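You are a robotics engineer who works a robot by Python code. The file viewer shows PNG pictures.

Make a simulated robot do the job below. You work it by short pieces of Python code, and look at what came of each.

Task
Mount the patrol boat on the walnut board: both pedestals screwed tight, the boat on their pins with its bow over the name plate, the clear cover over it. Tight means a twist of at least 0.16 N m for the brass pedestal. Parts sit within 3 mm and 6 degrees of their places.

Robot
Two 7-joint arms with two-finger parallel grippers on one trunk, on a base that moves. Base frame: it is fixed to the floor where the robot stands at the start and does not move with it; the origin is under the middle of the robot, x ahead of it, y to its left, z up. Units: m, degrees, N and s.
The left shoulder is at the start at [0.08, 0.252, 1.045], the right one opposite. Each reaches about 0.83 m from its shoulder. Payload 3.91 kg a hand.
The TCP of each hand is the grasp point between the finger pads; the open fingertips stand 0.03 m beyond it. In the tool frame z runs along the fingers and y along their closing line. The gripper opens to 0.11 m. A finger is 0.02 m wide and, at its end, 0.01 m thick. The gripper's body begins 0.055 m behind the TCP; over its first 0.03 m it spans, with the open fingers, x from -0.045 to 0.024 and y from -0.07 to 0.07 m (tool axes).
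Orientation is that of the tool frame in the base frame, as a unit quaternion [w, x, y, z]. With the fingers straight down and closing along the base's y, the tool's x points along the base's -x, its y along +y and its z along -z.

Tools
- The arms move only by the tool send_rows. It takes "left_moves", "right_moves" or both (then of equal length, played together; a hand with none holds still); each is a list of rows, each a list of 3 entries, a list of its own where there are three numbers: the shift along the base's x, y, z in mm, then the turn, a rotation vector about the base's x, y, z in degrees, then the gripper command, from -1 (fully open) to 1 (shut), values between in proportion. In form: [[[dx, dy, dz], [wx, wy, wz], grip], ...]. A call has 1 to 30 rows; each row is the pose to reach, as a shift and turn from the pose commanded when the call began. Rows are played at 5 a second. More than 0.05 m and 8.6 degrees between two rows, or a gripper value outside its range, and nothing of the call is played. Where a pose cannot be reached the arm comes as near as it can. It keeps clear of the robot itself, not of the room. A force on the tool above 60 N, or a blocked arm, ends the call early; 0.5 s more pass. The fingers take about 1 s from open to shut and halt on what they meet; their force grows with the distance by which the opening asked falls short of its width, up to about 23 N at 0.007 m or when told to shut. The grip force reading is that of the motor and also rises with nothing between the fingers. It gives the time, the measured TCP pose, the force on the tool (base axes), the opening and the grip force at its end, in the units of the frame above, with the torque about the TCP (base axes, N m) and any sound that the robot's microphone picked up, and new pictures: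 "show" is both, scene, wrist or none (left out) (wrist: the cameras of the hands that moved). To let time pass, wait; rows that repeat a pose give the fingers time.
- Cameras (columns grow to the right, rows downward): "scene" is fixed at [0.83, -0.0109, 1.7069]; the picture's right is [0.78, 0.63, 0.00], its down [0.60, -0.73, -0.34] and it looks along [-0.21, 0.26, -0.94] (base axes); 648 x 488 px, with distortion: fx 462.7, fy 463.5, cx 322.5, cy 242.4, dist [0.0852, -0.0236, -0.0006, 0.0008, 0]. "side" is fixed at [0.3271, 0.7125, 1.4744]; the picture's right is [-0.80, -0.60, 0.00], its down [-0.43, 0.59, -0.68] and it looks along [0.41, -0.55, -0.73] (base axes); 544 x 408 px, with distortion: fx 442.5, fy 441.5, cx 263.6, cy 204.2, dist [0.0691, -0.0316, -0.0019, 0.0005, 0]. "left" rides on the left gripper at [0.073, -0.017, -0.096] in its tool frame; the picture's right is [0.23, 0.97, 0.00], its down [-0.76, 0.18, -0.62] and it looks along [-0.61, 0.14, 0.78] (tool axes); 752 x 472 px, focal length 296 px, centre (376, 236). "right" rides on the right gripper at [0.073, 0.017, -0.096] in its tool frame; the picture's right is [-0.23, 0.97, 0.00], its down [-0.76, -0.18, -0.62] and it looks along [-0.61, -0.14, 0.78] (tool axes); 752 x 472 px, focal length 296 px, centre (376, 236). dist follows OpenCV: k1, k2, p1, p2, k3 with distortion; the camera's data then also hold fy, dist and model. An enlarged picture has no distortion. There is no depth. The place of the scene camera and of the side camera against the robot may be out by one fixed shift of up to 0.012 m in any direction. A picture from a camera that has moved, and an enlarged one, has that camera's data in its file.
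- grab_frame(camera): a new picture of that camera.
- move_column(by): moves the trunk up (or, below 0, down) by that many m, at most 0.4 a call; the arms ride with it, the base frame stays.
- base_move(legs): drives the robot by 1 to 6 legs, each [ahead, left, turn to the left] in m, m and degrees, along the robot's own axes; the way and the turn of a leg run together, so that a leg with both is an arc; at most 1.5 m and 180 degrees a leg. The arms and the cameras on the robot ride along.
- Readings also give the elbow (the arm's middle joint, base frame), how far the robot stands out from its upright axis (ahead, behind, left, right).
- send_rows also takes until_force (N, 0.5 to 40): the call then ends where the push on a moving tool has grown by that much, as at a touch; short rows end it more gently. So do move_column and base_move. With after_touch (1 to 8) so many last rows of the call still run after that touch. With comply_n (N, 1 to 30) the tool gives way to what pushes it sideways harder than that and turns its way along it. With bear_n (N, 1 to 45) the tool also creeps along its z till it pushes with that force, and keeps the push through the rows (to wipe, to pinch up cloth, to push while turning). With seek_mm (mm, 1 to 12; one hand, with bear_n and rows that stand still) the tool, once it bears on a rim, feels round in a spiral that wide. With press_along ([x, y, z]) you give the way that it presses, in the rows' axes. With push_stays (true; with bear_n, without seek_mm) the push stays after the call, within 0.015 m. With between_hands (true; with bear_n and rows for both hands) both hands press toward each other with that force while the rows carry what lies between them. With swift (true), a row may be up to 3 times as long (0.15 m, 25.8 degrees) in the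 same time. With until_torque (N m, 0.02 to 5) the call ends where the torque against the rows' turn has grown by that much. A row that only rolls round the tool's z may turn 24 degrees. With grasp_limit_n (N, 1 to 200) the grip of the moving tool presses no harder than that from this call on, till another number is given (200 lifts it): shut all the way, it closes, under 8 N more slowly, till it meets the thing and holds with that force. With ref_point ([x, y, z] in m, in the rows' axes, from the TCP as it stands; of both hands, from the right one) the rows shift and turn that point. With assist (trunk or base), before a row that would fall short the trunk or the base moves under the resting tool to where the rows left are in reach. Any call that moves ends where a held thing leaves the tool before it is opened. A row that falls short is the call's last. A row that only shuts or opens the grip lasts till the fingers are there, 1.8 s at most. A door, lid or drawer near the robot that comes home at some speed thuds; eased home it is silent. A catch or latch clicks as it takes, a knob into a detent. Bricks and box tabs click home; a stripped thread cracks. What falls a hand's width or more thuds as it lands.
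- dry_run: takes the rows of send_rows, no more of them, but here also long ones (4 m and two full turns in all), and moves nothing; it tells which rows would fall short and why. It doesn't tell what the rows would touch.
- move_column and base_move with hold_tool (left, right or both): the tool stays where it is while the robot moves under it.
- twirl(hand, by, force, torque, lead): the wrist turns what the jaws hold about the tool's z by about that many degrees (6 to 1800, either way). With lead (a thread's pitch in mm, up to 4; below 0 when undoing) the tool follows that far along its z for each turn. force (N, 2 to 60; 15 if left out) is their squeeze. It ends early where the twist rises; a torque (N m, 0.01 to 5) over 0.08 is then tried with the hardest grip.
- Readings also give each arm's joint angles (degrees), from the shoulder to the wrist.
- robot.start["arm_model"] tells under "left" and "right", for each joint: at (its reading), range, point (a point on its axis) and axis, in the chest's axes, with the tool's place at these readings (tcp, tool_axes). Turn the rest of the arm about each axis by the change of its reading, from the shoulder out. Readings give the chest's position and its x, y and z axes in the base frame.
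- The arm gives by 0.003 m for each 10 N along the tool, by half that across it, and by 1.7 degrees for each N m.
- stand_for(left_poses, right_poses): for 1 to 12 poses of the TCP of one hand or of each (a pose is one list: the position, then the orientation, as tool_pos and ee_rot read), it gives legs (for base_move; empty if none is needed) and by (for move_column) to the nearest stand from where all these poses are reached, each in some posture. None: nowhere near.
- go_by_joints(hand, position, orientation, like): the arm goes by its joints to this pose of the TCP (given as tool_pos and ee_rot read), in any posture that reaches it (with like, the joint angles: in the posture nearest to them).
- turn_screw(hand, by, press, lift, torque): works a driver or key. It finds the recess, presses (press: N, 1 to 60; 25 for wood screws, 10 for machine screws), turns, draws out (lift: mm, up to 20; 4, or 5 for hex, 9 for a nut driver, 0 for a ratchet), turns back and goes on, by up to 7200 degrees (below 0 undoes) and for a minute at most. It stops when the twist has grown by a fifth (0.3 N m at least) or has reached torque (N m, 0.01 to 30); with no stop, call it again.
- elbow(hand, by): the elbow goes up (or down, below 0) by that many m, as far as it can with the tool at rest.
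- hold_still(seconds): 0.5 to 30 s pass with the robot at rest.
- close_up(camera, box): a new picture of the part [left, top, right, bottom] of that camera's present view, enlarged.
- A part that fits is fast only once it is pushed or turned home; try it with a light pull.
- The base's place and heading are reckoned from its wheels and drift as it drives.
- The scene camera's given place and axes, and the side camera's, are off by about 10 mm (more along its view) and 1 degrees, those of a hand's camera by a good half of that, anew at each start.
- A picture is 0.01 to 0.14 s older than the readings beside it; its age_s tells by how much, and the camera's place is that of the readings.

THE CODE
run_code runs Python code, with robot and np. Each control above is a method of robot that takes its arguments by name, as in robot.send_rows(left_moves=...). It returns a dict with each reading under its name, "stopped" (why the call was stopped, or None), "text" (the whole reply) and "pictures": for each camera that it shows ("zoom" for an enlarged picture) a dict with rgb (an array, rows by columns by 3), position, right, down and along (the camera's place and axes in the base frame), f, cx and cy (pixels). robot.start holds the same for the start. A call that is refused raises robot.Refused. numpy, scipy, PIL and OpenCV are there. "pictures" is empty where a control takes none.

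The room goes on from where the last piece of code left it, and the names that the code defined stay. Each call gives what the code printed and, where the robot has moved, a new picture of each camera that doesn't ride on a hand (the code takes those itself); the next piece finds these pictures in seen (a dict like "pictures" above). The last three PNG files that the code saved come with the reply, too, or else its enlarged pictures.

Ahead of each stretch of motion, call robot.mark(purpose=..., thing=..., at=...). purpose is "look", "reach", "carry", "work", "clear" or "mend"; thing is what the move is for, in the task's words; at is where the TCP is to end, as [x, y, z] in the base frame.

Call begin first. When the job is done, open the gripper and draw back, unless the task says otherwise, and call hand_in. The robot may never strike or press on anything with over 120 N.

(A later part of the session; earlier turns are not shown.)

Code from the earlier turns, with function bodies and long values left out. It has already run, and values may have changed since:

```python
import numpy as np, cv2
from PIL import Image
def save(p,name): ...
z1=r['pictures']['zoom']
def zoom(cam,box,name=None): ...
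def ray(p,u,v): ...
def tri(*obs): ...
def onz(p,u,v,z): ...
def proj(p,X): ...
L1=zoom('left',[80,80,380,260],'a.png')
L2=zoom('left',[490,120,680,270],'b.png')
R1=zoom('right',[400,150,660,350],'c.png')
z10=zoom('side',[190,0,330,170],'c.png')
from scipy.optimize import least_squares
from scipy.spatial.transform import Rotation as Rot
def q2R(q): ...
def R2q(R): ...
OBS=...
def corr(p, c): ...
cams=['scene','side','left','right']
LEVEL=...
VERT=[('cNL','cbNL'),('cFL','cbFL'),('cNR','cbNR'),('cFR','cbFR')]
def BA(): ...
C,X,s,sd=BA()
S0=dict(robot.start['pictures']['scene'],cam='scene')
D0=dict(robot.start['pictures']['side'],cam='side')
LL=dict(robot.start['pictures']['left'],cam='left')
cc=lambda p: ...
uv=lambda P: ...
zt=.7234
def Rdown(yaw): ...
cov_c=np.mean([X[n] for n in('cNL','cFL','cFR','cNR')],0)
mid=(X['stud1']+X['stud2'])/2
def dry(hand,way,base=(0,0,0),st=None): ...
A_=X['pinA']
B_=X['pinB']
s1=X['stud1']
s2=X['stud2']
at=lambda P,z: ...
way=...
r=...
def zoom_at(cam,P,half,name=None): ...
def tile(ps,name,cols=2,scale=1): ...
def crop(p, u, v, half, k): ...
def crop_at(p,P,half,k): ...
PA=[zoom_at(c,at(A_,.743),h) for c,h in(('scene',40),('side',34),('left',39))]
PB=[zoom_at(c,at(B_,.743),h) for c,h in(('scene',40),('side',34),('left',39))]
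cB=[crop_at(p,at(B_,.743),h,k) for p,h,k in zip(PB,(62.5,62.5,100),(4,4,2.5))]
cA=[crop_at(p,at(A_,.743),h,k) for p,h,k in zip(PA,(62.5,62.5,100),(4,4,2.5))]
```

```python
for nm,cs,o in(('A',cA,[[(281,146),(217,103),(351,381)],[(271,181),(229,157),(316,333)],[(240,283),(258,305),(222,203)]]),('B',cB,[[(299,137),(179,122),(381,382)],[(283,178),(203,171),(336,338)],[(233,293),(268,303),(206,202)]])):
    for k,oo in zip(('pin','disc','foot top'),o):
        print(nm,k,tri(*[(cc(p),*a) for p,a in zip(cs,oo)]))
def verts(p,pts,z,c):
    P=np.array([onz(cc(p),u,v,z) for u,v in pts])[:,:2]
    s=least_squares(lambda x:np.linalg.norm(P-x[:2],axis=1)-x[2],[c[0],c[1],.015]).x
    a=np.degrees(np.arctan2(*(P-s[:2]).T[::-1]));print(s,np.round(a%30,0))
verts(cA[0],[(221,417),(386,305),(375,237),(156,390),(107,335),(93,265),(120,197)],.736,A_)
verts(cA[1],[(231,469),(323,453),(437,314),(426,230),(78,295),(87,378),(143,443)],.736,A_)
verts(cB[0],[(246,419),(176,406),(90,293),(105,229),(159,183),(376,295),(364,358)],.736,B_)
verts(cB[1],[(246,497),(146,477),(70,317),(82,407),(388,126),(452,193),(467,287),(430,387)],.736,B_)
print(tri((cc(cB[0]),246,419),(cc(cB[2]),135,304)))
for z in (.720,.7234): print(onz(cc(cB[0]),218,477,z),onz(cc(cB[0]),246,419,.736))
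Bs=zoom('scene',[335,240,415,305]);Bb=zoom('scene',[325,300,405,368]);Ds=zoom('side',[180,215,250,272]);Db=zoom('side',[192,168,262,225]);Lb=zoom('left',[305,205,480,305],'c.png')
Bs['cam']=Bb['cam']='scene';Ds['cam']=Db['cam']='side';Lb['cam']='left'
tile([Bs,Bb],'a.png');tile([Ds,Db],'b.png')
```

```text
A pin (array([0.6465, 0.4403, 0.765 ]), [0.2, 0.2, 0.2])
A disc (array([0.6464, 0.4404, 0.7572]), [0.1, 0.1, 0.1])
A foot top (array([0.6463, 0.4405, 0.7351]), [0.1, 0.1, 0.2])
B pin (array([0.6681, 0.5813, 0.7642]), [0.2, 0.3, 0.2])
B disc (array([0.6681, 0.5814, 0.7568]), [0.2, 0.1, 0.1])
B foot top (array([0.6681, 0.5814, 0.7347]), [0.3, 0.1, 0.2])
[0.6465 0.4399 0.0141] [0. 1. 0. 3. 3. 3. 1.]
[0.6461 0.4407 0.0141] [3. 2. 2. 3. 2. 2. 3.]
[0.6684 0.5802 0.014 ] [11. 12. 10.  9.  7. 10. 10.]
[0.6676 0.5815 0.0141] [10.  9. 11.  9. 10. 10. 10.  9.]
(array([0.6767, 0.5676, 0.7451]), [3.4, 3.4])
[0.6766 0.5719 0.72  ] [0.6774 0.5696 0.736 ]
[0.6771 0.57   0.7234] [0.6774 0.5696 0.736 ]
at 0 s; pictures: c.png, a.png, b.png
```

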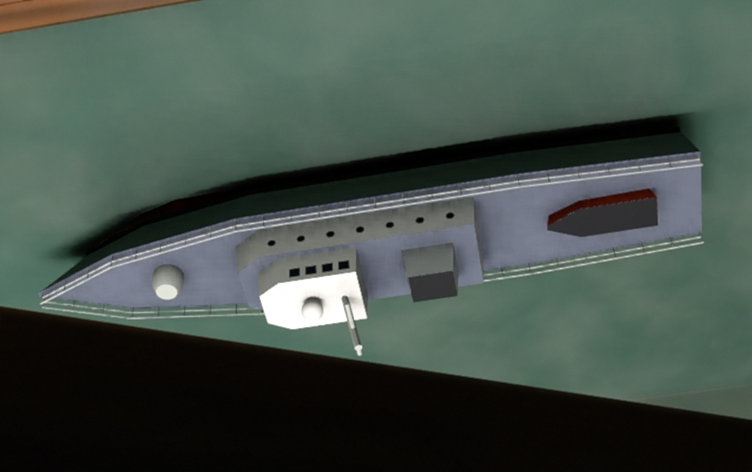

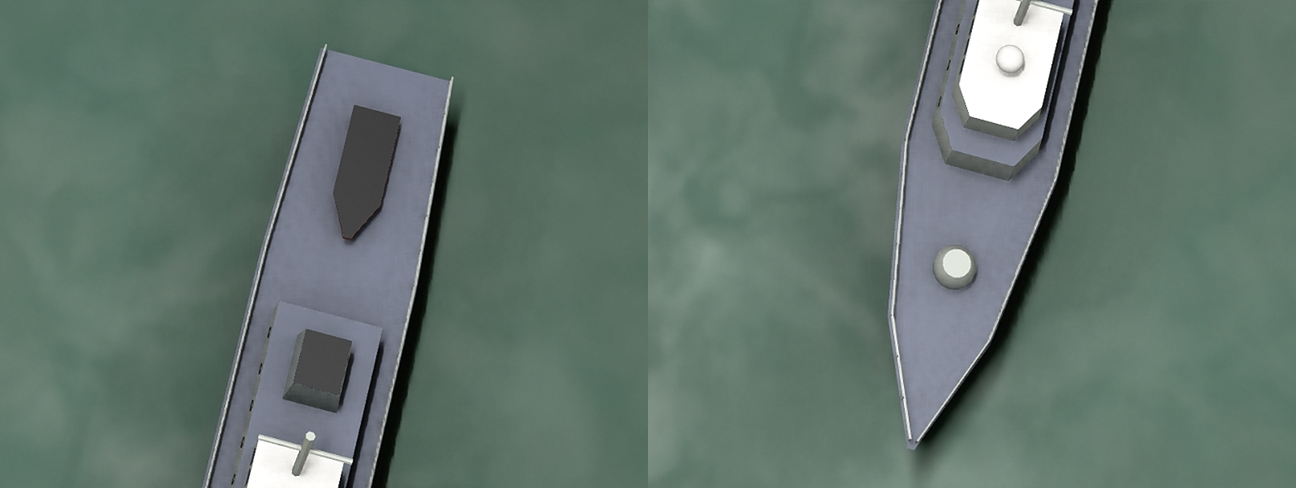

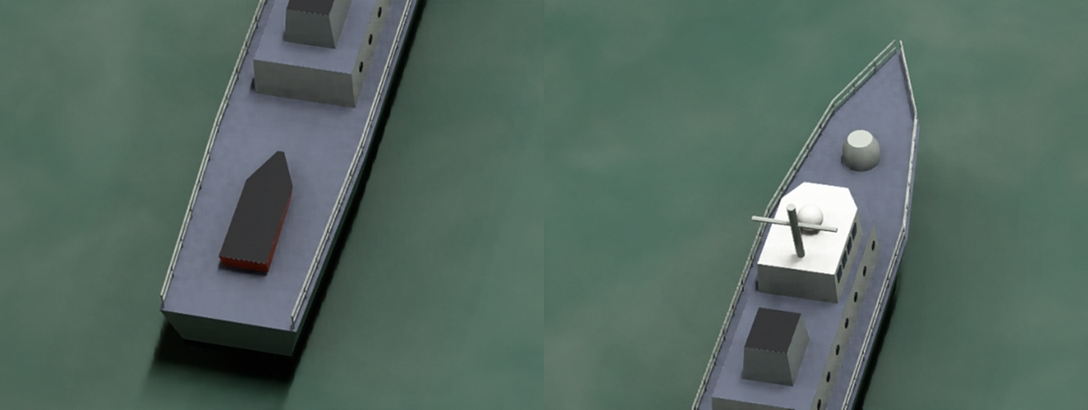

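```python
BO={'sternN':[(Bs,324,49),(Ds,299,330),(Lb,701,152)],'sternF':[(Bs,452,82),(Ds,161,310)],'bow':[(Bb,263,450),(Lb,39,294)],
'mast':[(Bs,310,437),(Db,247,208),(Lb,359,352)],
'fAN':[(Bs,306,329),(Db,242,351),(Lb,453,271)],'fAF':[(Bs,352,341),(Db,202,346),(Lb,457,295)],'fFF':[(Bs,341,394),(Db,216,308),(Lb,413,302)],'fFN':[(Bs,295,383),(Db,257,313),(Lb,408,277)],
'tur':[(Bb,309,262),(Db,315,139),(Lb,165,291)],'sternlowN':[(Ds,292,355),(Lb,680,133)],
'houseAN':[(Bs,278,302),(Ds,354,74),(Lb,476,229)],'houseAF':[(Bs,382,327),(Ds,254,60)],
'dinN':[(Bs,354,105),(Ds,268,263),(Lb,656,196)],'dinF':[(Bs,401,117),(Ds,220,256),(Lb,658,224)],
'shoulderN':[(Bb,257,140),(Db,364,232),(Lb,236,218)]}
XB={}
for n,o in BO.items():
    P,e=tri(*[(cc(p),u,v) for p,u,v in o]);XB[n]=P;print(n,P,uv(P),e)
stern=(XB['sternN']+XB['sternF'])/2;ax=XB['bow']-stern;ax[2]=0;Lb_=np.linalg.norm(ax);ax/=Lb_;ay=np.cross([0,0,1],ax);bc=(stern+XB['bow'])/2
print(Lb_,np.degrees(np.arctan2(ax[1],ax[0])),bc)
for n,P in XB.items(): print(n,np.round([(P-bc)@ax*1000,(P-bc)@ay*1000,(P[2]-zt)*1000],1))
for p,u,v in [(Bs,268,228),(Bs,421,265),(Bs,204,487),(Bs,367,487),(Bb,256,143),(Bb,411,183),(Bb,241,318),(Bb,343,345)]:
    P=onz(cc(p),u,v,.749);print(np.round([(P-bc)@ax*1000,(P-bc)@ay*1000],1))
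```

```text
sternN [0.7041 0.3506 0.7528] [0.786  0.0322 0.7528] [0.8, 0.8, 0.2]
sternF [0.7399 0.3673 0.7521] [0.8254 0.0328 0.7521] [0.0, 0.0]
bow [0.8276 0.1291 0.7527] [ 0.8081 -0.2204  0.7527] [0.1, 0.1]
mast [0.776  0.2421 0.8044] [ 0.8072 -0.0962  0.8044] [0.5, 0.9, 1.0]
fAN [0.7551 0.2719 0.7802] [ 0.8003 -0.0605  0.7802] [0.1, 0.2, 0.1]
fAF [0.7666 0.2772 0.7798] [ 0.8129 -0.0604  0.7798] [0.3, 0.2, 0.1]
fFF [0.7734 0.263  0.7796] [ 0.8133 -0.0761  0.7796] [0.6, 0.4, 0.3]
fFN [0.7618 0.2575 0.7797] [ 0.8005 -0.0764  0.7797] [0.3, 0.2, 0.1]
tur [0.8058 0.1765 0.762 ] [ 0.8076 -0.1683  0.762 ] [0.5, 0.4, 0.7]
sternlowN [0.7089 0.3493 0.7357] [0.7898 0.029  0.7357] [0.3, 0.3]
houseAN [0.7429 0.2774 0.7679] [ 0.7914 -0.0505  0.7679] [0.8, 1.1, 1.3]
houseAF [0.77   0.2901 0.7666] [ 0.8213 -0.05    0.7666] [0.0, 0.0]
dinN [0.7227 0.3405 0.7584] [0.7988 0.0153 0.7584] [0.3, 0.2, 0.2]
dinF [0.7354 0.3465 0.7582] [0.8128 0.0156 0.7582] [0.2, 0.2, 0.1]
shoulderN [0.7717 0.1958 0.7544] [ 0.7843 -0.1368  0.7544] [0.8, 1.0, 1.2]
0.2529079724377918 -65.32927679796747 [0.7748 0.244  0.7526]
sternN [-126.4  -19.7   29.4]
sternF [-126.6   19.7   28.7]
bow [126.5  -0.   29.3]
mast [ 2.2  0.3 81. ]
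fAN [-33.6  -6.3  56.8]
fAF [-33.5   6.4  56.4]
fFF [-17.8   6.6  56.2]
fFN [-17.6  -6.2  56.3]
tur [74.3 -0.  38.6]
sternlowN [-123.2  -15.9   12.3]
houseAN [-43.7 -15.   44.5]
houseAF [-43.9  14.9  43.2]
dinN [-109.4   -7.1   35. ]
dinF [-109.5    7.    34.8]
shoulderN [ 42.6 -23.   31. ]
[-69.6 -22.2]
[-70.4  23. ]
[  9.6 -22.3]
[-2.5 22.1]
[ 42.1 -22.1]
[41.6 24. ]
[ 91.9 -14.4]
[91.7 15.4]
at 0 s; pictures: none, as the robot has not moved
```

```python
def show(r,hand='left'):
    print('t',r['time'],'stopped:',r['stopped'],'pos',np.array(r[hand+'_tool_pos']),'F',r[hand+'_ft_force'],'T',r[hand+'_torque'],'open',r[hand+'_opening'],'grip',r[hand+'_gripper_force'],'J',r[hand+'_joint angles'])
robot.mark(purpose='reach',thing='brass pedestal',at=[0.814,0.166,1.003])
r=robot.base_move(legs=[[0.28,0,0]]);print(r['text']);last=r
def grab(cam,name=None):
    r=robot.grab_frame(camera=cam);p=dict(r['pictures'][cam],cam=cam)
    if name: save(p,name)
    return p
La=grab('left','a.png');Ra=grab('right','b.png')
```

```text
time: 2.3
left_tool_pos: [0.8181, 0.1661, 1.0025]
left_ee_rot: [0.0, -0.001, 1.0, 0.001]
left_ft_force: [0.2, -0.3, -0.6]
left_torque: [0.0, 0.01, 0.01]
left_opening: 0.1101
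left_gripper_force: 0.2
left_joint angles: [137.6, 33.9, -84.7, 92.7, -77.3, 102.5, -119.2]
left_elbow: [0.6453, 0.4131, 1.1174]
right_tool_pos: [0.6739, -0.1826, 1.0341]
right_ee_rot: [0.0, 0.0, 1.0, 0.0]
right_ft_force: [0.5, 0.5, -0.6]
right_torque: [-0.02, 0.0, -0.01]
right_opening: 0.1102
right_gripper_force: 0.1
right_joint angles: [133.3, 43.2, -66.6, 121.3, -66.7, 111.2, -96.0]
right_elbow: [0.619, -0.4591, 1.1006]
trunk travel left (down, up): [-0.306, 0.208]
robot x, y, heading: [0.2792, 0.0012, -0.2]
stands out: [0.585, 0.314, 0.482, 0.533]
chest position: [0.3466, -0.002, 1.0553]
chest axes: [[0.8357, 0.0005, -0.5492], [-0.0006, 1.0, 0.0], [0.5492, 0.0003, 0.8357]]
at 2 s; pictures: scene, side, a.png, b.png
```

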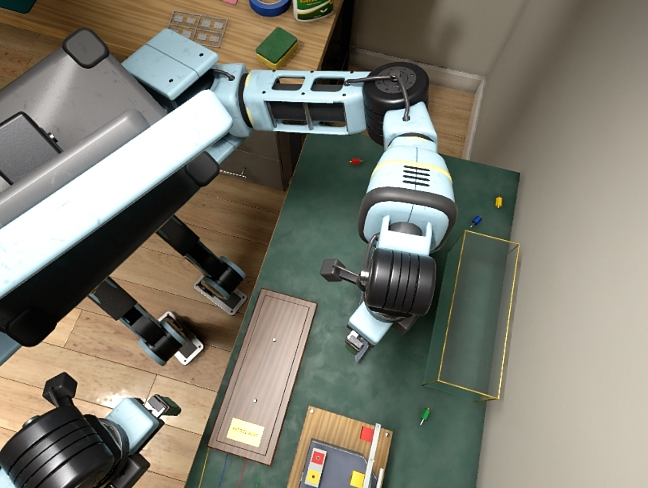

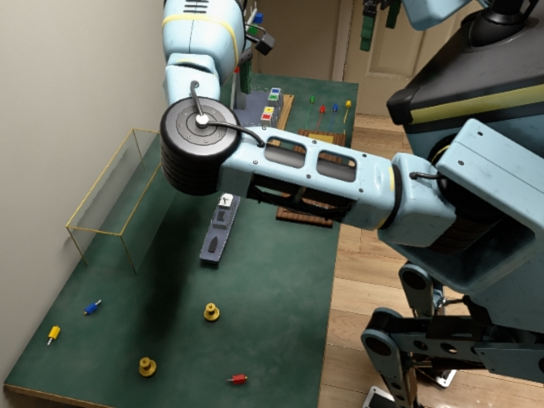

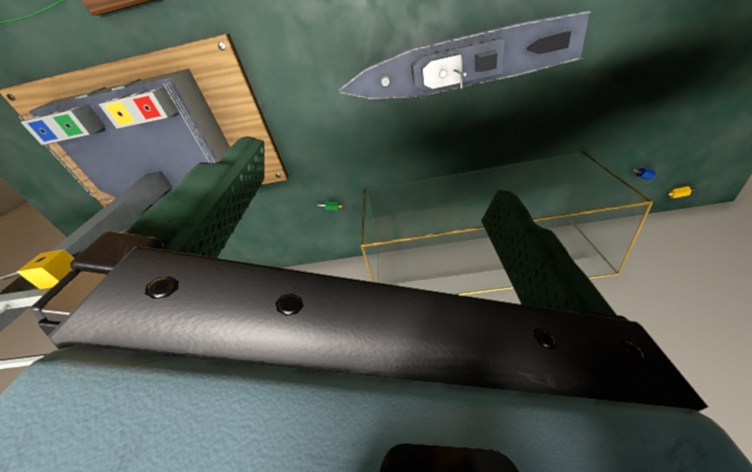

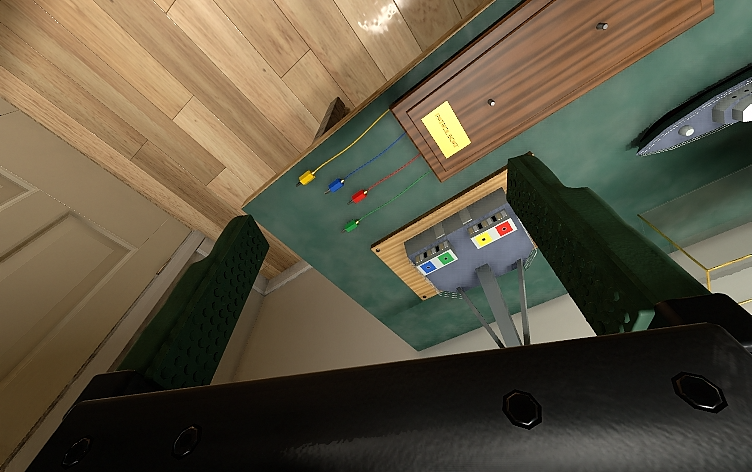

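```python
for n in ('mast','fAN','fAF','fFF','fFN','dinN','dinF','bow'): OBS[n]=list(BO[n]);X[n]=XB[n]
OBS['turret']=list(BO['tur'])
for p in (L1,L2,Lb): p['view']='L0'
R1['view']='R0'
def probe(cam,names,view,fname,half=50,k=3,cols=4,pts=None):
    out={};ims=[]
    for n in names:
        P=(pts or X)[n]
        z=zoom_at(cam,P,39 if cam in('left','right') else 40 if cam=='scene' else 34);z['view']=view
        q=crop_at(z,P,half,k);q['sig']=k*1.5;out[n]=q
        im=q['rgb'].copy();c=int(half*k)
        for t in range(0,2*c,50):
            cv2.line(im,(t,0),(t,6),(255,255,255),1);cv2.line(im,(0,t),(6,t),(255,255,255),1)
        cv2.drawMarker(im,(c,c),(255,0,255),cv2.MARKER_CROSS,9,1);cv2.putText(im,n,(10,24),0,.6,(0,255,255),1);ims.append(im)
    tile(ims,fname,cols);return out
qa=probe('left',['scr1','scr2','turret','mast','fAN','dinF','cNL','cFL','cNR','cbNL','cbNR','bFR'],'L1','a.png')
qb=probe('right',['stud1','stud2','pNL','pNR','pFL','pFR','turret','cNR'],'R1','b.png')
```

```text
at 2 s; pictures: a.png, b.png
```

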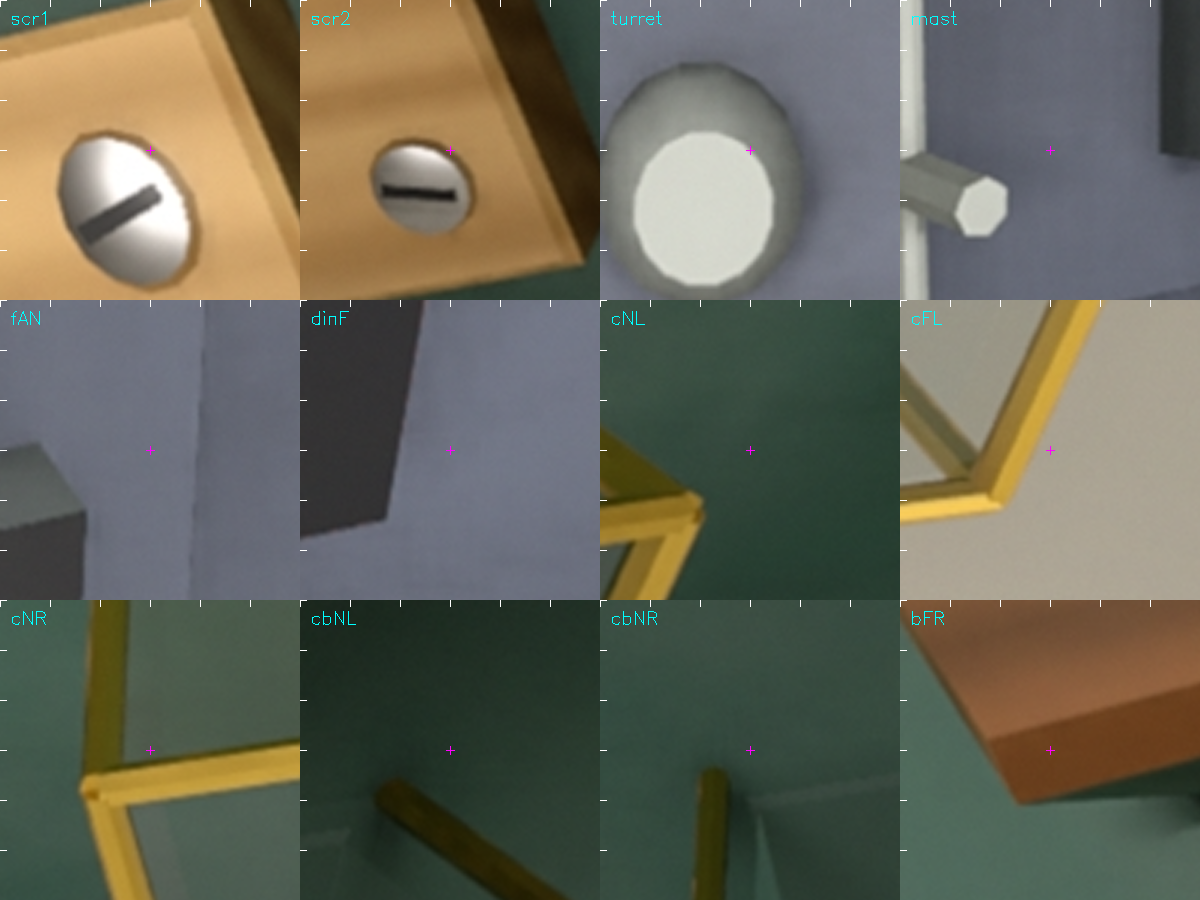

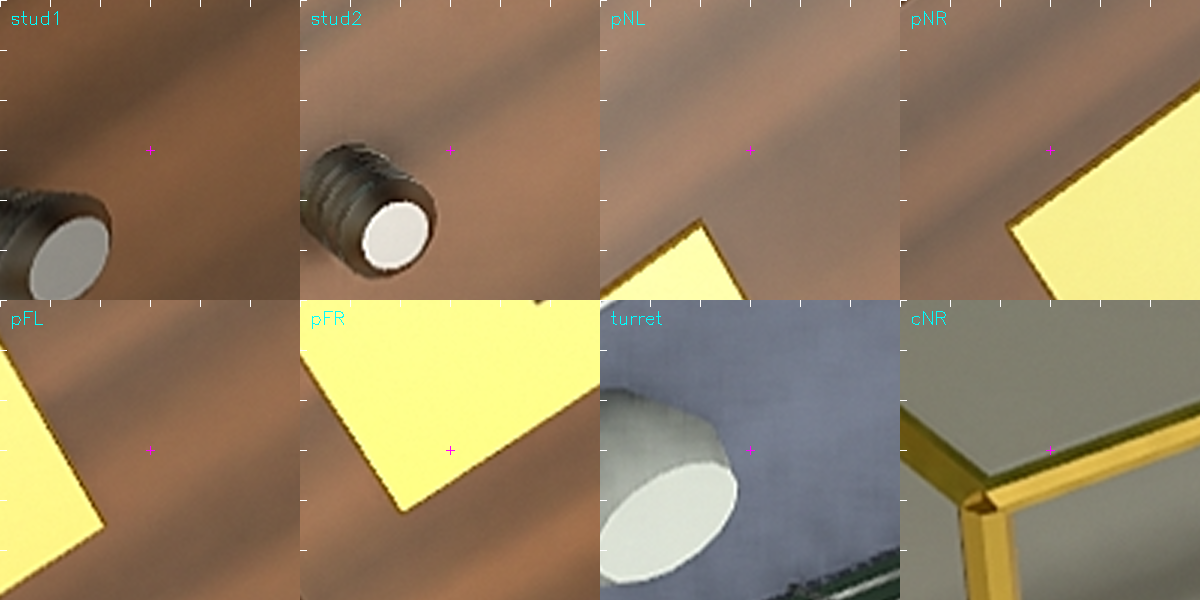

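```python
def add(q,d):
    for n,(u,v) in d.items(): OBS.setdefault(n,[]).append((q[n],u%q[n]['rgb'].shape[1],v%q[n]['rgb'].shape[0]))
add(qa,{'scr1':(123,211),'scr2':(421,190),'turret':(704,208),'mast':(982,207),'fAN':(87,512),'dinF':(386,519),'cNL':(690,510),'cFL':(992,495),'cNR':(100,790),'cbNL':(393,797),'cbNR':(713,782),'bFR':(1022,804)})
add(qb,{'stud1':(69,260),'stud2':(395,235),'pNL':(701,223),'pNR':(1009,229),'pFL':(105,526),'pFR':(403,512),'turret':(668,523),'cNR':(983,503)})
OBS['pinA']=[(p,*a) for p,a in zip(cA,[(281,146),(217,103),(351,381)])]
OBS['pinB']=[(p,*a) for p,a in zip(cB,[(299,137),(179,122),(381,382)])]
OBS['discA']=[(p,*a) for p,a in zip(cA,[(271,181),(229,157),(316,333)])];X['discA']=X['pinA']-[0,0,.008]
OBS['discB']=[(p,*a) for p,a in zip(cB,[(283,178),(203,171),(336,338)])];X['discB']=X['pinB']-[0,0,.008]
for p in cA+cB: p['sig']=5
cA[2]['view']=cB[2]['view']='L0'
LEVEL.append(['discA','discB'])
VW={}
def wcorr(p,w,piv=None):
    q=dict(p);R=Rot.from_rotvec(w[3:]).as_matrix();piv=p['position'] if piv is None else piv
    q['position']=piv+R@(p['position']-piv)+w[:3]
    for k in('right','down','along'): q[k]=R@p[k]
    return q
EXTRA=[]
def BA():
    global C,X,VW,DR
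    names=list(OBS);X0=np.array([X[n] for n in names])
    views=sorted({p['view'] for n in names for p,_,_ in OBS[n] if p.get('view') and p['cam'] in('left','right')});nv=len(views);o=27+6*nv
    def unpack(x): return {c:x[6*i:6*i+6] for i,c in enumerate(cams)},x[24:27],{v:x[27+6*i:33+6*i] for i,v in enumerate(views)},dict(zip(names,x[o:].reshape(-1,3)))
    def res(x,detail=False):
        C,DR,VW,X=unpack(x);r=[];cache={};det={}
        for c in cams:
            s=np.array([.01,.01,.015,.015,.015,.015]) if c in('scene','side') else np.array([.004,.004,.006,.008,.008,.008])
            r+=list(C[c]/s)
        r+=list(DR/[.004,.004,.004])
        for v in views: r+=list(VW[v]/np.array([.0005]*3+[.0012]*3))
        for n in names:
            for p,u,v in OBS[n]:
                key=(p['cam'],p.get('view'))
                if key not in cache:
                    q=corr(p,C[p['cam']])
                    if key[1] in VW: q=wcorr(q,VW[key[1]])
                    if key[1] in('L0','R0'): q=wcorr(q,np.array([DR[0],DR[1],0,0,0,DR[2]]),np.zeros(3))
                    cache[key]={k:q[k] for k in('position','right','down','along')}
                e=(proj({**p,**cache[key]},X[n])-[u,v])/p.get('sig',1.0);r+=list(e);det.setdefault(n,[]).append(np.round(np.linalg.norm(e),1))
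        for g in LEVEL:
            zz=np.array([X[n][2] for n in g]);r+=list((zz-zz.mean())/.0003)
        for a,b in VERT: r+=list((X[a]-X[b])[:2]/.0005)
        for f in EXTRA: r+=list(np.atleast_1d(f(C,X)))
        return det if detail else np.array(r)
    x0=np.r_[np.concatenate([C[c] for c in cams]),np.zeros(3+6*nv),X0.ravel()]
    s=least_squares(res,x0,loss='soft_l1',f_scale=2,x_scale=.01,max_nfev=25)
    sd=np.sqrt(np.diag(np.linalg.inv(s.jac.T@s.jac)))
    C,DR,VW,Xn=unpack(s.x);X.update(Xn);det=res(s.x,True)
    for i,c in enumerate(cams): print(c,np.round(C[c][:3]*1000,1),np.round(np.degrees(C[c][3:]),2),'sd',np.round(sd[6*i:6*i+3]*1000,1))
    print('drift',DR);print({v:np.round(w*1000,1).tolist() for v,w in VW.items()})
    return names,sd[o:].reshape(-1,3),det
def report(b,only=None):
    for n,s in zip(b[0],b[1]):
        if only is None or n in only: print(n,X[n],uv(X[n]),np.round(s*1000,1),[float(a) for a in b[2][n]])
import time;t0=time.time();b=BA();report(b);print(time.time()-t0)
```

```text
scene [ 2.4 -4.2 -7.2] [ 1.01  0.84 -0.87] sd [4.3 4.1 6.3]
side [ 8.9  2.  -8.9] [-0.1  -0.39  0.83] sd [5.1 4.7 7.8]
left [-2.1  4.6 -3.5] [-0.16  0.24  0.25] sd [3.  3.3 4.4]
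right [ 0.9 -4.5  6.8] [ 0.47 -0.21  0.13] sd [3.3 3.4 4.4]
drift [ 0.0025 -0.0018 -0.001 ]
{'L0': [-0.1, 0.1, 0.2, 0.7, -0.0, -0.2], 'L1': [0.1, -0.1, -0.1, -0.5, -0.0, 0.2], 'R0': [0.1, -0.1, -0.0, -0.4, -0.3, -0.1], 'R1': [-0.2, 0.1, -0.0, 0.4, 0.5, 0.1]}
stud1 [0.6742 0.0548 0.7548] [ 0.6377 -0.2256  0.7548] [3.7 2.9 5.5] [0.3, 0.2, 0.5, 0.3]
stud2 [ 0.7233 -0.0551  0.7548] [ 0.6376 -0.3459  0.7548] [3.8 3.  5.5] [0.7, 0.7, 0.3, 0.2]
pinA [0.6502 0.4394 0.7638] [0.773  0.1353 0.7638] [4.  4.7 5.5] [0.6, 0.5, 0.1]
pinB [0.6719 0.5808 0.7637] [0.8506 0.2555 0.7637] [4.4 5.8 5.5] [0.5, 0.7, 0.7]
bFL [0.6912 0.1725 0.7366] [ 0.7013 -0.1251  0.7366] [3.7 3.2 5.7] [0.8, 1.6, 0.9, 0.9]
bNL [0.5749 0.1213 0.7367] [ 0.5742 -0.1243  0.7367] [3.7 3.1 5.6] [1.3, 0.6, 1.2, 0.3]
bFR [ 0.8227 -0.1211  0.7368] [ 0.7013 -0.4468  0.7368] [4.2 3.3 5.6] [1.6, 1.2, 0.4, 0.1]
bNR [ 0.7061 -0.173   0.7367] [ 0.5737 -0.4465  0.7367] [3.9 3.4 5.6] [0.8, 1.4, 2.1]
pNL [ 0.7105 -0.105   0.7449] [ 0.6055 -0.3862  0.7449] [3.8 3.1 5.6] [0.9, 1.2, 0.5, 0.6]
pNR [ 0.725  -0.1377  0.7448] [ 0.6054 -0.422   0.7448] [3.9 3.3 5.6] [0.9, 0.4, 1.2, 0.2]
pFL [ 0.7685 -0.0792  0.7449] [ 0.669  -0.3864  0.7449] [3.9 3.1 5.6] [0.9, 0.6, 0.2, 0.5]
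pFR [ 0.7833 -0.1116  0.7449] [ 0.6693 -0.4221  0.7449] [4.  3.2 5.6] [0.3, 0.1, 0.8, 0.4]
iNL [0.5947 0.1133 0.743 ] [ 0.589  -0.1397  0.743 ] [3.7 3.  5.6] [0.7, 1.2, 1.3, 0.9]
iFL [0.6841 0.1529 0.7429] [ 0.6868 -0.1401  0.7429] [3.7 3.1 5.6] [0.4, 0.2, 0.2]
iNR [ 0.7132 -0.1537  0.7429] [ 0.5881 -0.4318  0.7429] [3.9 3.4 5.6] [0.4, 1.1, 1.1]
scr1 [0.8208 0.0004 0.7356] [ 0.7492 -0.3351  0.7356] [4.1 3.  5.7] [0.9, 0.8, 0.9, 0.3, 0.3]
scr2 [0.9598 0.0624 0.7356] [ 0.9015 -0.3354  0.7356] [4.8 3.2 5.7] [1.3, 1.2, 0.6, 0.3]
cNL [0.8389 0.4582 0.8498] [0.953  0.0753 0.8498] [4.5 4.9 5. ] [0.5, 1.1, 0.5]
cFL [0.9363 0.5013 0.8496] [1.0594 0.0748 0.8496] [5.  5.4 5. ] [0.6, 0.8, 0.2]
cFR [1.0589 0.2259 0.8496] [ 1.0587 -0.2267  0.8496] [5.4 3.9 5. ] [0.1, 1.0]
cNR [0.9617 0.1833 0.8497] [ 0.9526 -0.2258  0.8497] [4.7 3.5 5. ] [0.4, 0.7, 0.2, 0.2]
cbNL [0.8393 0.4582 0.7224] [0.9533 0.0751 0.7224] [4.5 5.  5.8] [0.7, 0.5, 0.5]
cbFL [0.9362 0.5016 0.7225] [1.0595 0.0751 0.7225] [5.  5.4 5.8] [0.8, 0.5]
cbNR [0.9617 0.1831 0.7224] [ 0.9526 -0.226   0.7224] [4.8 3.5 5.8] [0.4, 0.3, 0.1]
cbFR [1.059  0.2258 0.7225] [ 1.0588 -0.2268  0.7225] [5.4 3.9 5.8] [0.2, 0.4]
turret [0.8097 0.1748 0.7609] [ 0.8105 -0.1715  0.7609] [4.  3.2 5.5] [1.1, 1.5, 1.9, 0.2, 0.3]
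mast [0.7798 0.2404 0.8029] [ 0.8099 -0.0993  0.8029] [3.9 3.5 5.2] [1.3, 1.3, 4.6, 0.3]
fAN [0.7589 0.2704 0.7793] [ 0.8031 -0.0635  0.7793] [3.9 3.6 5.4] [0.7, 1.3, 0.5, 0.4]
fAF [0.7706 0.2757 0.7788] [ 0.8159 -0.0634  0.7788] [4.  3.7 5.4] [0.8, 0.7, 0.4]
fFF [0.7774 0.2615 0.7787] [ 0.8163 -0.0791  0.7787] [4.  3.6 5.4] [1.4, 1.2, 0.8]
fFN [0.7658 0.256  0.7788] [ 0.8035 -0.0794  0.7788] [3.9 3.6 5.4] [0.6, 0.5, 0.3]
dinN [0.7266 0.3392 0.7574] [0.8017 0.0126 0.7574] [3.9 4.1 5.5] [0.6, 0.4, 0.2]
dinF [0.7393 0.3453 0.7573] [0.8159 0.0129 0.7573] [4.  4.1 5.5] [0.3, 0.6, 0.6, 0.5]
bow [0.8317 0.1272 0.7514] [ 0.811  -0.2239  0.7514] [4.1 3.1 5.6] [0.0, 0.0]
discA [0.6501 0.4395 0.7562] [0.7729 0.1354 0.7562] [4.  4.7 5.6] [0.3, 0.3, 0.1]
discB [0.6719 0.5809 0.7561] [0.8506 0.2556 0.7561] [4.4 5.8 5.6] [0.6, 0.3, 0.2]
4.328884124755859
at 2 s; pictures: none, as the robot has not moved
```

```python
from scipy.interpolate import splprep,splev
G=lambda w:float(np.clip(1-2*w/0.11,-1,1))
def pose(hand='left',r=None):
    r=r or last;return np.array(r[hand+'_tool_pos'],float),q2R(r[hand+'_ee_rot'])
def yaw_of(R): return np.degrees(np.arctan2(R[1,1],R[0,1]))-90
def rounded(P,rad):
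    out=[P[0]]
    for a,b,c in zip(P,P[1:],P[2:]):
        la,lc=np.linalg.norm(a-b),np.linalg.norm(c-b)
        p=b+(a-b)/la*min(rad,la*.5);q=b+(c-b)/lc*min(rad,lc*.5)
        out+=[(1-t)**2*p+2*t*(1-t)*b+t*t*q for t in np.linspace(0,1,12)]
    return np.array(out+[P[-1]])
def plan(way,R1,g0,g1=None,hand='left',step=.035,rad=.06,n=None,turn=(0,1)):
    p0,R0=pose(hand);P=rounded([p0]+[np.array(w,float) for w in way],rad)
    s=np.r_[0,np.cumsum(np.linalg.norm(np.diff(P,axis=0),axis=1))]
    w=np.zeros(3) if R1 is None else Rot.from_matrix(R1@R0.T).as_rotvec(degrees=True) if np.ndim(R1)==2 else np.array(R1,float)
    g1=g0 if g1 is None else g1
    def ease(t,a=.2):
        t=np.clip(t,0,1);v=1/(1-a)
        return v*t*t/(2*a) if t<a else 1-v*(1-t)**2/(2*a) if t>1-a else v*(t-a/2)
    n=n or int(min(30,max(3,np.ceil(1.25*s[-1]/step),np.ceil(1.25*np.linalg.norm(w)/8.3/(turn[1]-turn[0])))))
    rows=[]
    for i in range(1,n+1):
        e=ease(i/n);p=np.array([np.interp(e*s[-1],s,P[:,k]) for k in range(3)])
        rows.append([[float(a) for a in (p-p0)*1000],[float(a) for a in w*ease((i/n-turn[0])/(turn[1]-turn[0]))],float(g0+(g1-g0)*e)])
    return rows
def send(rows,hand='left',**k):
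    global last
    last=robot.send_rows(**{hand+'_moves':rows},**k);show(last,hand)
    for l in last['text'].split('\n'):
        if not l.startswith(('time','left_','right_','trunk','robot x','stands','chest')): print('  >',l)
    return last
tgt=at(X['discA'],.815)
rows=plan([at(X['discA'],.90),tgt],Rdown(107),-1,G(.055),rad=.15)
print(len(rows),robot.dry_run(left_moves=rows)['text'])
robot.mark(purpose='reach',thing='brass pedestal',at=[float(a) for a in at(X['discA'],.755)])
send(rows)
La=grab('left','a.png')
```

```text
17 every row is in reach
t 6.2 stopped: None pos [0.6501 0.4395 0.8154] F [0.1, 0.2, -0.1] T [0.01, 0.0, 0.0] open 0.0558 grip 0.0 J [119.8, 92.1, -94.2, 125.8, -94.4, 83.8, -38.8]
  > left joints allow a turn about the tool's z of: [130.0, -210.0]
at 6 s; pictures: scene, side, a.png
```

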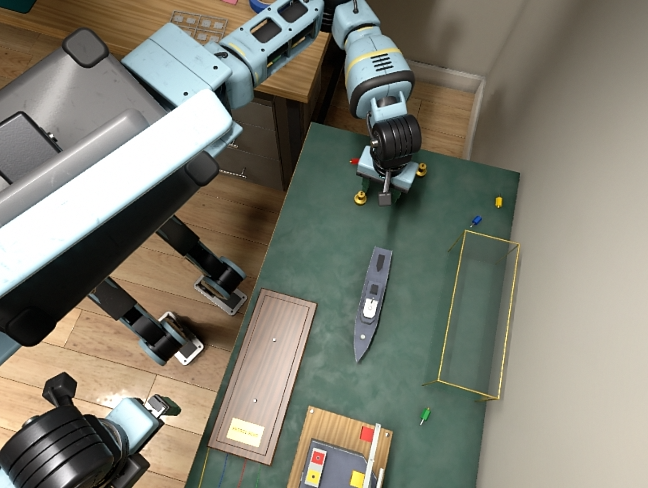

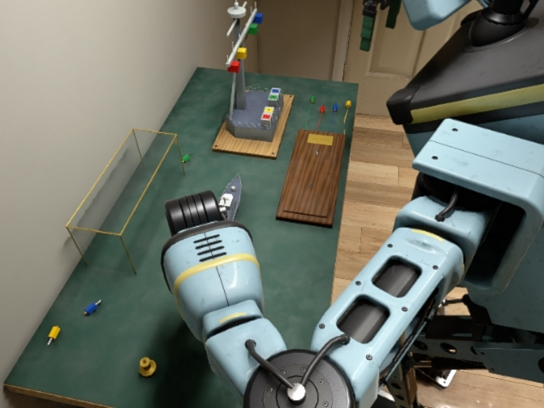

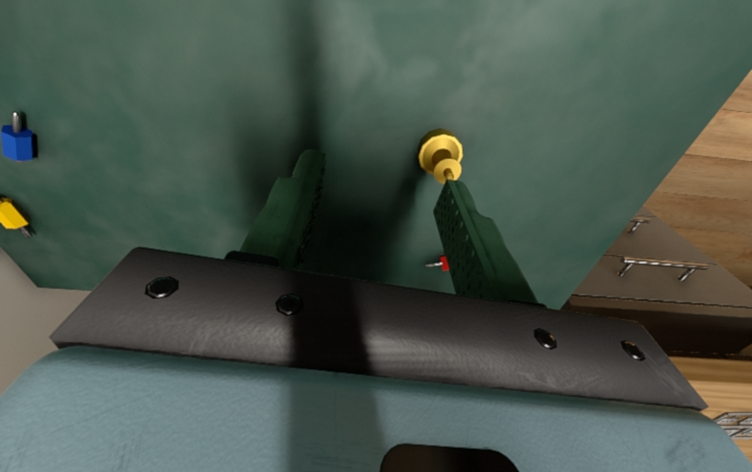

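```python
Sn=grab('scene');Dn=grab('side')
dS=np.abs(Sn['rgb'].astype(int)-S0['rgb'].astype(int)).clip(0,80)*3;dD=np.abs(Dn['rgb'].astype(int)-D0['rgb'].astype(int)).clip(0,80)*3
tile([dS,dD],'a.png')
P,e=tri((cc(Sn),361,194),(cc(La),448,170));print(P,e,P-X['discA'])
zs=zoom_at('scene',at(P,.742),40);zl=zoom_at('left',at(P,.742),39);zl['view']='L2'
zs2=crop_at(zs,at(P,.742),62.5,4)
tile([zs2,zl],'b.png');save(zs,'c.png')
```

```text
[0.6063 0.4301 0.7498] [2.5, 2.5] [-0.0438 -0.0094 -0.0064]
at 6 s; pictures: a.png, b.png, c.png
```

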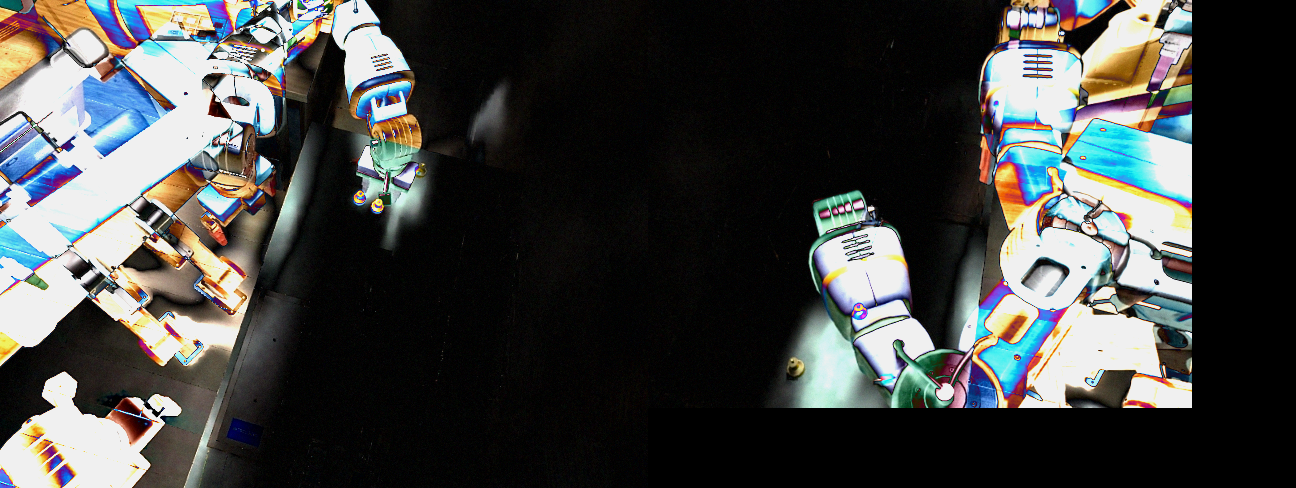

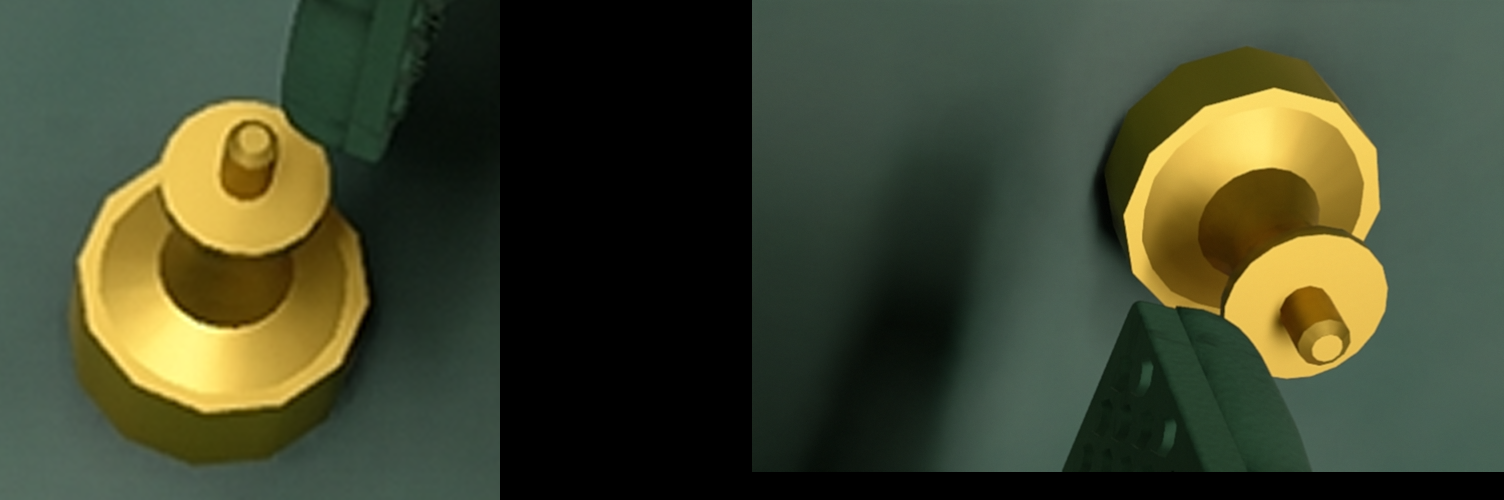

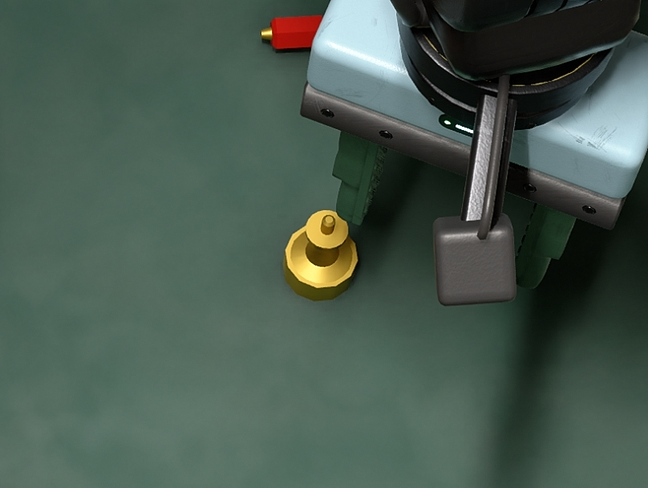

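```python
F1=zoom('left',[255,135,380,214]);F2=zoom('left',[395,160,520,239]);F1['cam']=F2['cam']='left'
tile([F1,F2],'a.png')
sc=[zoom('left',[u-62,v-39,u+62,v+39]) for u,v in[(162,287),(289,304),(545,339),(633,350)]]
for p in sc:p['cam']='left'
sc=[crop(p,376,236,150,1) for p in sc]
zsc=[crop(zs,u,v,25,6) for u,v in[(327,113),(386,134),(529,188),(589,209)]]
tile(sc+zsc,'b.png',4)
```

```text
at 6 s; pictures: a.png, b.png
```

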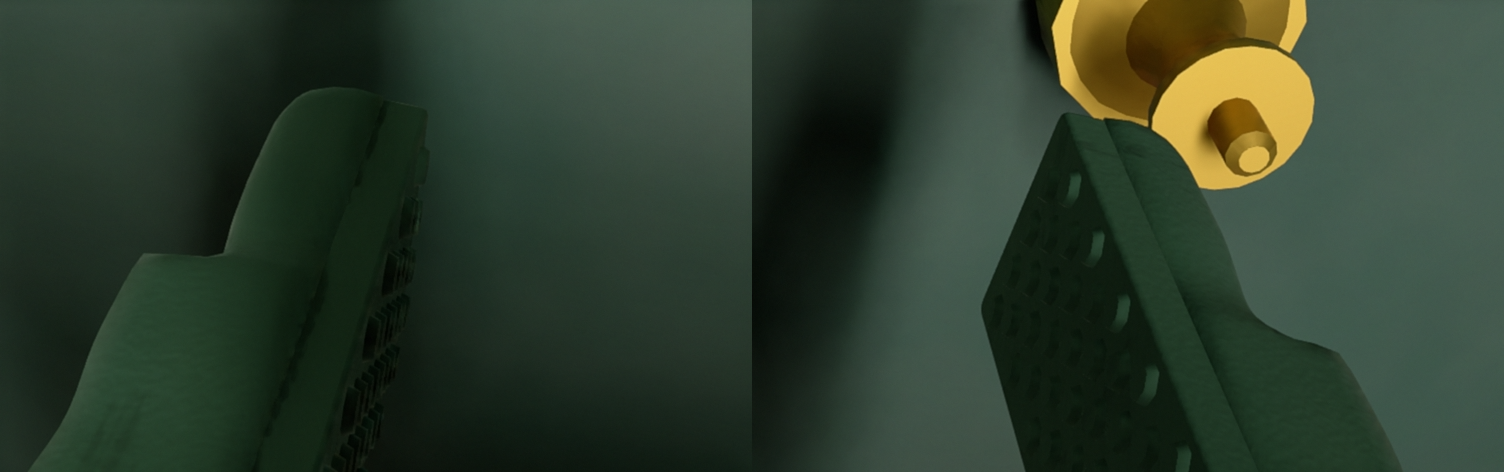

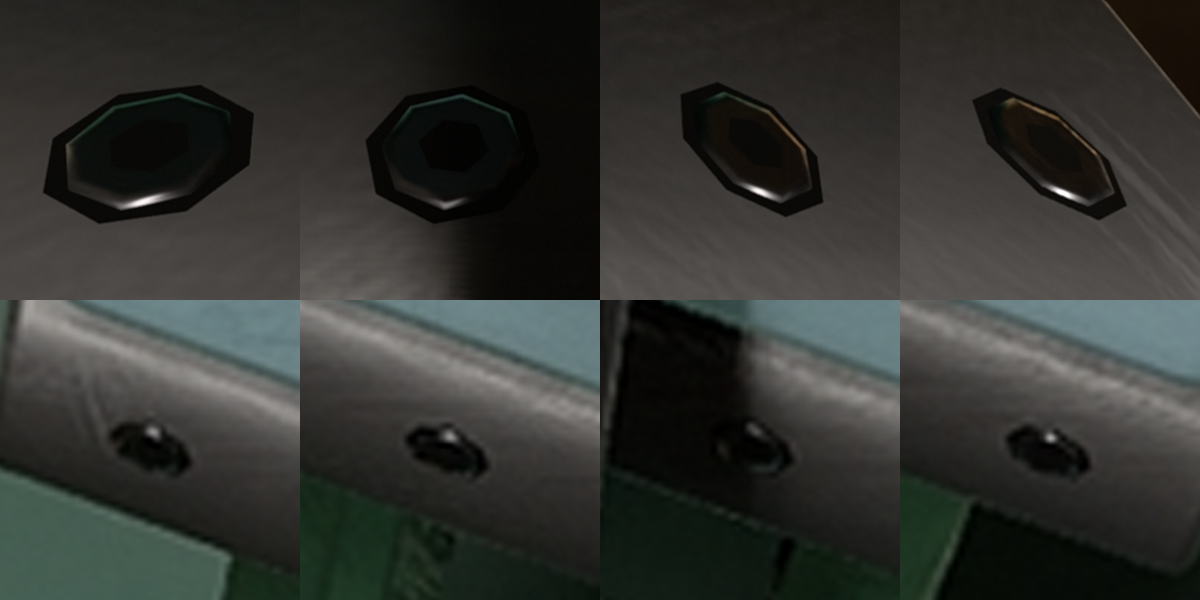

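```python
pT,RT=pose('left')
def tool_cam(p,pT,RT):
    return {'position':RT.T@(p['position']-pT),**{k:RT.T@p[k] for k in('right','down','along')}}
TC=tool_cam(La,pT,RT);print(TC,tool_cam(LL,*pose('left',robot.start)))
X['tip']=np.array([.01,0,.03]);X['sc1']=np.array([.024,.06,-.063]);X['sc2']=np.array([.024,.03,-.063])
for n in('tip','sc1','sc2'):OBS[n]=[]
FING=[(F1,427,110,1,-1,.0558,3),(F2,313,114,1,1,.0558,3),(F2,229,307,-1,1,.0558,3),(L1,462,162,1,-1,.1101,1.5),(L2,105,220,1,1,.1101,1.5),(L2,49,318,-1,1,.1101,1.5)]
pT2,RT2=pT.copy(),RT.copy()
def ex_tool(C,X):
    q=corr(TC,C['left']);r=[];a,e,z=X['tip']
    r+=[(a-.01)/.001,e/.0015,(z-.03)/.0006,(X['sc1'][0]-.024)/.0015,(X['sc1'][0]-X['sc2'][0])/.0001,(X['sc1'][2]-X['sc2'][2])/.0001]
    for p,u,v,sx,sy,w,sg in FING: r+=list((proj({**p,**q},[sx*a,sy*(w/2+e),z])-[u,v])/sg)
    pts=[X['sc1']*[1,-1,1],X['sc2']*[1,-1,1],X['sc2'],X['sc1']]
    for p,o,P in zip(sc,[(151,153),(153,152),(151,149),(148,152)],pts): r+=list((proj({**p,**q},P)-o)/3)
    qs=corr(S0,C['scene']);qs={k:qs[k] for k in q}
    for p,o,P in zip(zsc,[(149,149),(146,151),(152,148),(147,152)],pts[::-1]): r+=list((proj({**p,**qs},pT2+RT2@P)-o)/7)
    r+=list((proj({**zs2,**qs},pT2+RT2@[a,.0558/2+e,z])-[379,163])/8)
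    return r
EXTRA[:]=[ex_tool]
zs2['sig']=5;zl['sig']=2
OBS['pinA2']=[(zs2,253,139),(zl,1327-752,348)];OBS['discA2']=[(zs2,245,176),(zl,1306-752,306)]
X['pinA2']=at(P,.764);X['discA2']=at(P,.756)
LEVEL[4]=['pinA','pinB','pinA2'];LEVEL[-1]=['discA','discB','discA2']
b=BA()
for n in b[0]: b[2].setdefault(n,[])
report(b,['tip','sc1','sc2','pinA2','discA2','stud1','stud2','pinB','cNL','cFL','cNR','cFR','cbNL']);print(np.round(ex_tool(C,X),1))
```

```text
{'position': array([ 0.0708, -0.0177, -0.0963]), 'right': array([0.2289, 0.9734, 0.0005]), 'down': array([-0.7598,  0.179 , -0.6251]), 'along': array([-0.6085,  0.1428,  0.7806])} {'position': array([ 0.0736, -0.0159, -0.096 ]), 'right': array([0.2286, 0.9736, 0.0031]), 'down': array([-0.7603,  0.1804, -0.624 ]), 'along': array([-0.608 ,  0.1403,  0.7815])}
scene [ 3.8 -2.3 -5.2] [ 1.05  0.81 -0.76] sd [2.7 2.5 3.6]
side [ 8.4  1.2 -7.4] [-0.12 -0.38  0.89] sd [2.3 2.8 4.1]
left [-3.8  4.1 -2.3] [-0.18  0.3   0.37] sd [0.3 1.  1.6]
right [ 1.1 -4.5  7.7] [ 0.47 -0.26  0.17] sd [2.3 1.8 2. ]
drift [ 0.0028 -0.0011 -0.001 ]
{'L0': [-0.0, 0.0, 0.4, -0.1, -0.6, -0.1], 'L1': [0.3, 0.1, 0.1, -0.5, -0.2, 0.3], 'L2': [8.4, 3.8, -1.1, 0.6, -1.6, -0.8], 'R0': [0.2, -0.2, -0.1, -0.6, -0.4, -0.4], 'R1': [-0.1, 0.3, -0.1, 0.6, 0.5, -0.2]}
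stud1 [0.6749 0.0546 0.7547] [ 0.6382 -0.226   0.7547] [0.9 0.9 2.9] [0.2, 0.2, 0.6, 0.3]
stud2 [ 0.7237 -0.0552  0.7547] [ 0.638  -0.3462  0.7547] [1.  1.4 2.9] [0.4, 0.6, 0.4, 0.2]
pinB [0.6732 0.58   0.7635] [0.8515 0.2542 0.7635] [0.9 2.3 2.9] [1.3, 0.6, 0.5]
cNL [0.8399 0.4573 0.8496] [0.9535 0.074  0.8496] [0.9 1.8 2.5] [1.2, 1.1, 0.4]
cFL [0.9373 0.5002 0.8494] [1.0599 0.0734 0.8494] [1.4 2.1 2.5] [1.4, 0.7, 0.4]
cFR [1.0591 0.225  0.8494] [ 1.0586 -0.2276  0.8494] [2.1 1.1 2.5] [0.7, 0.8]
cNR [0.962  0.1824 0.8495] [ 0.9525 -0.2268  0.8495] [1.6 0.7 2.5] [0.3, 1.0, 0.6, 0.4]
cbNL [0.8403 0.4574 0.7224] [0.9538 0.074  0.7224] [1.  1.8 3.1] [0.5, 0.6, 0.5]
tip [0.0096 0.0015 0.0281] [ 0.0094 -0.0025  0.0281] [0.2 0.4 1.4] []
sc1 [ 0.0223  0.0477 -0.0664] [ 0.0398  0.0344 -0.0664] [0.5 0.6 1.6] []
sc2 [ 0.0223  0.0262 -0.0663] [ 0.031   0.0148 -0.0663] [0.5 0.3 1.6] []
pinA2 [0.604  0.4276 0.7638] [0.726  0.1434 0.7638] [1.5 1.7 2.9] [5.1, 0.8]
discA2 [0.6042 0.4273 0.7561] [0.7261 0.143  0.7561] [1.5 1.7 2.9] [4.9, 0.7]
[-0.4  1.  -3.2 -1.2  0.1 -0.2  1.1 -0.5  1.6  0.1  2.2 -0.2  1.5 -0.8
 -0.2  0.3  1.1 -1.  -0.4 -0.6 -0.2  0.1 -0.3  0.4 -1.1  1.2  1.6  3.8
  3.4  4.8  8.   6.4 10.2  7.4  1.6  3.9]
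at 6 s; pictures: none, as the robot has not moved
```

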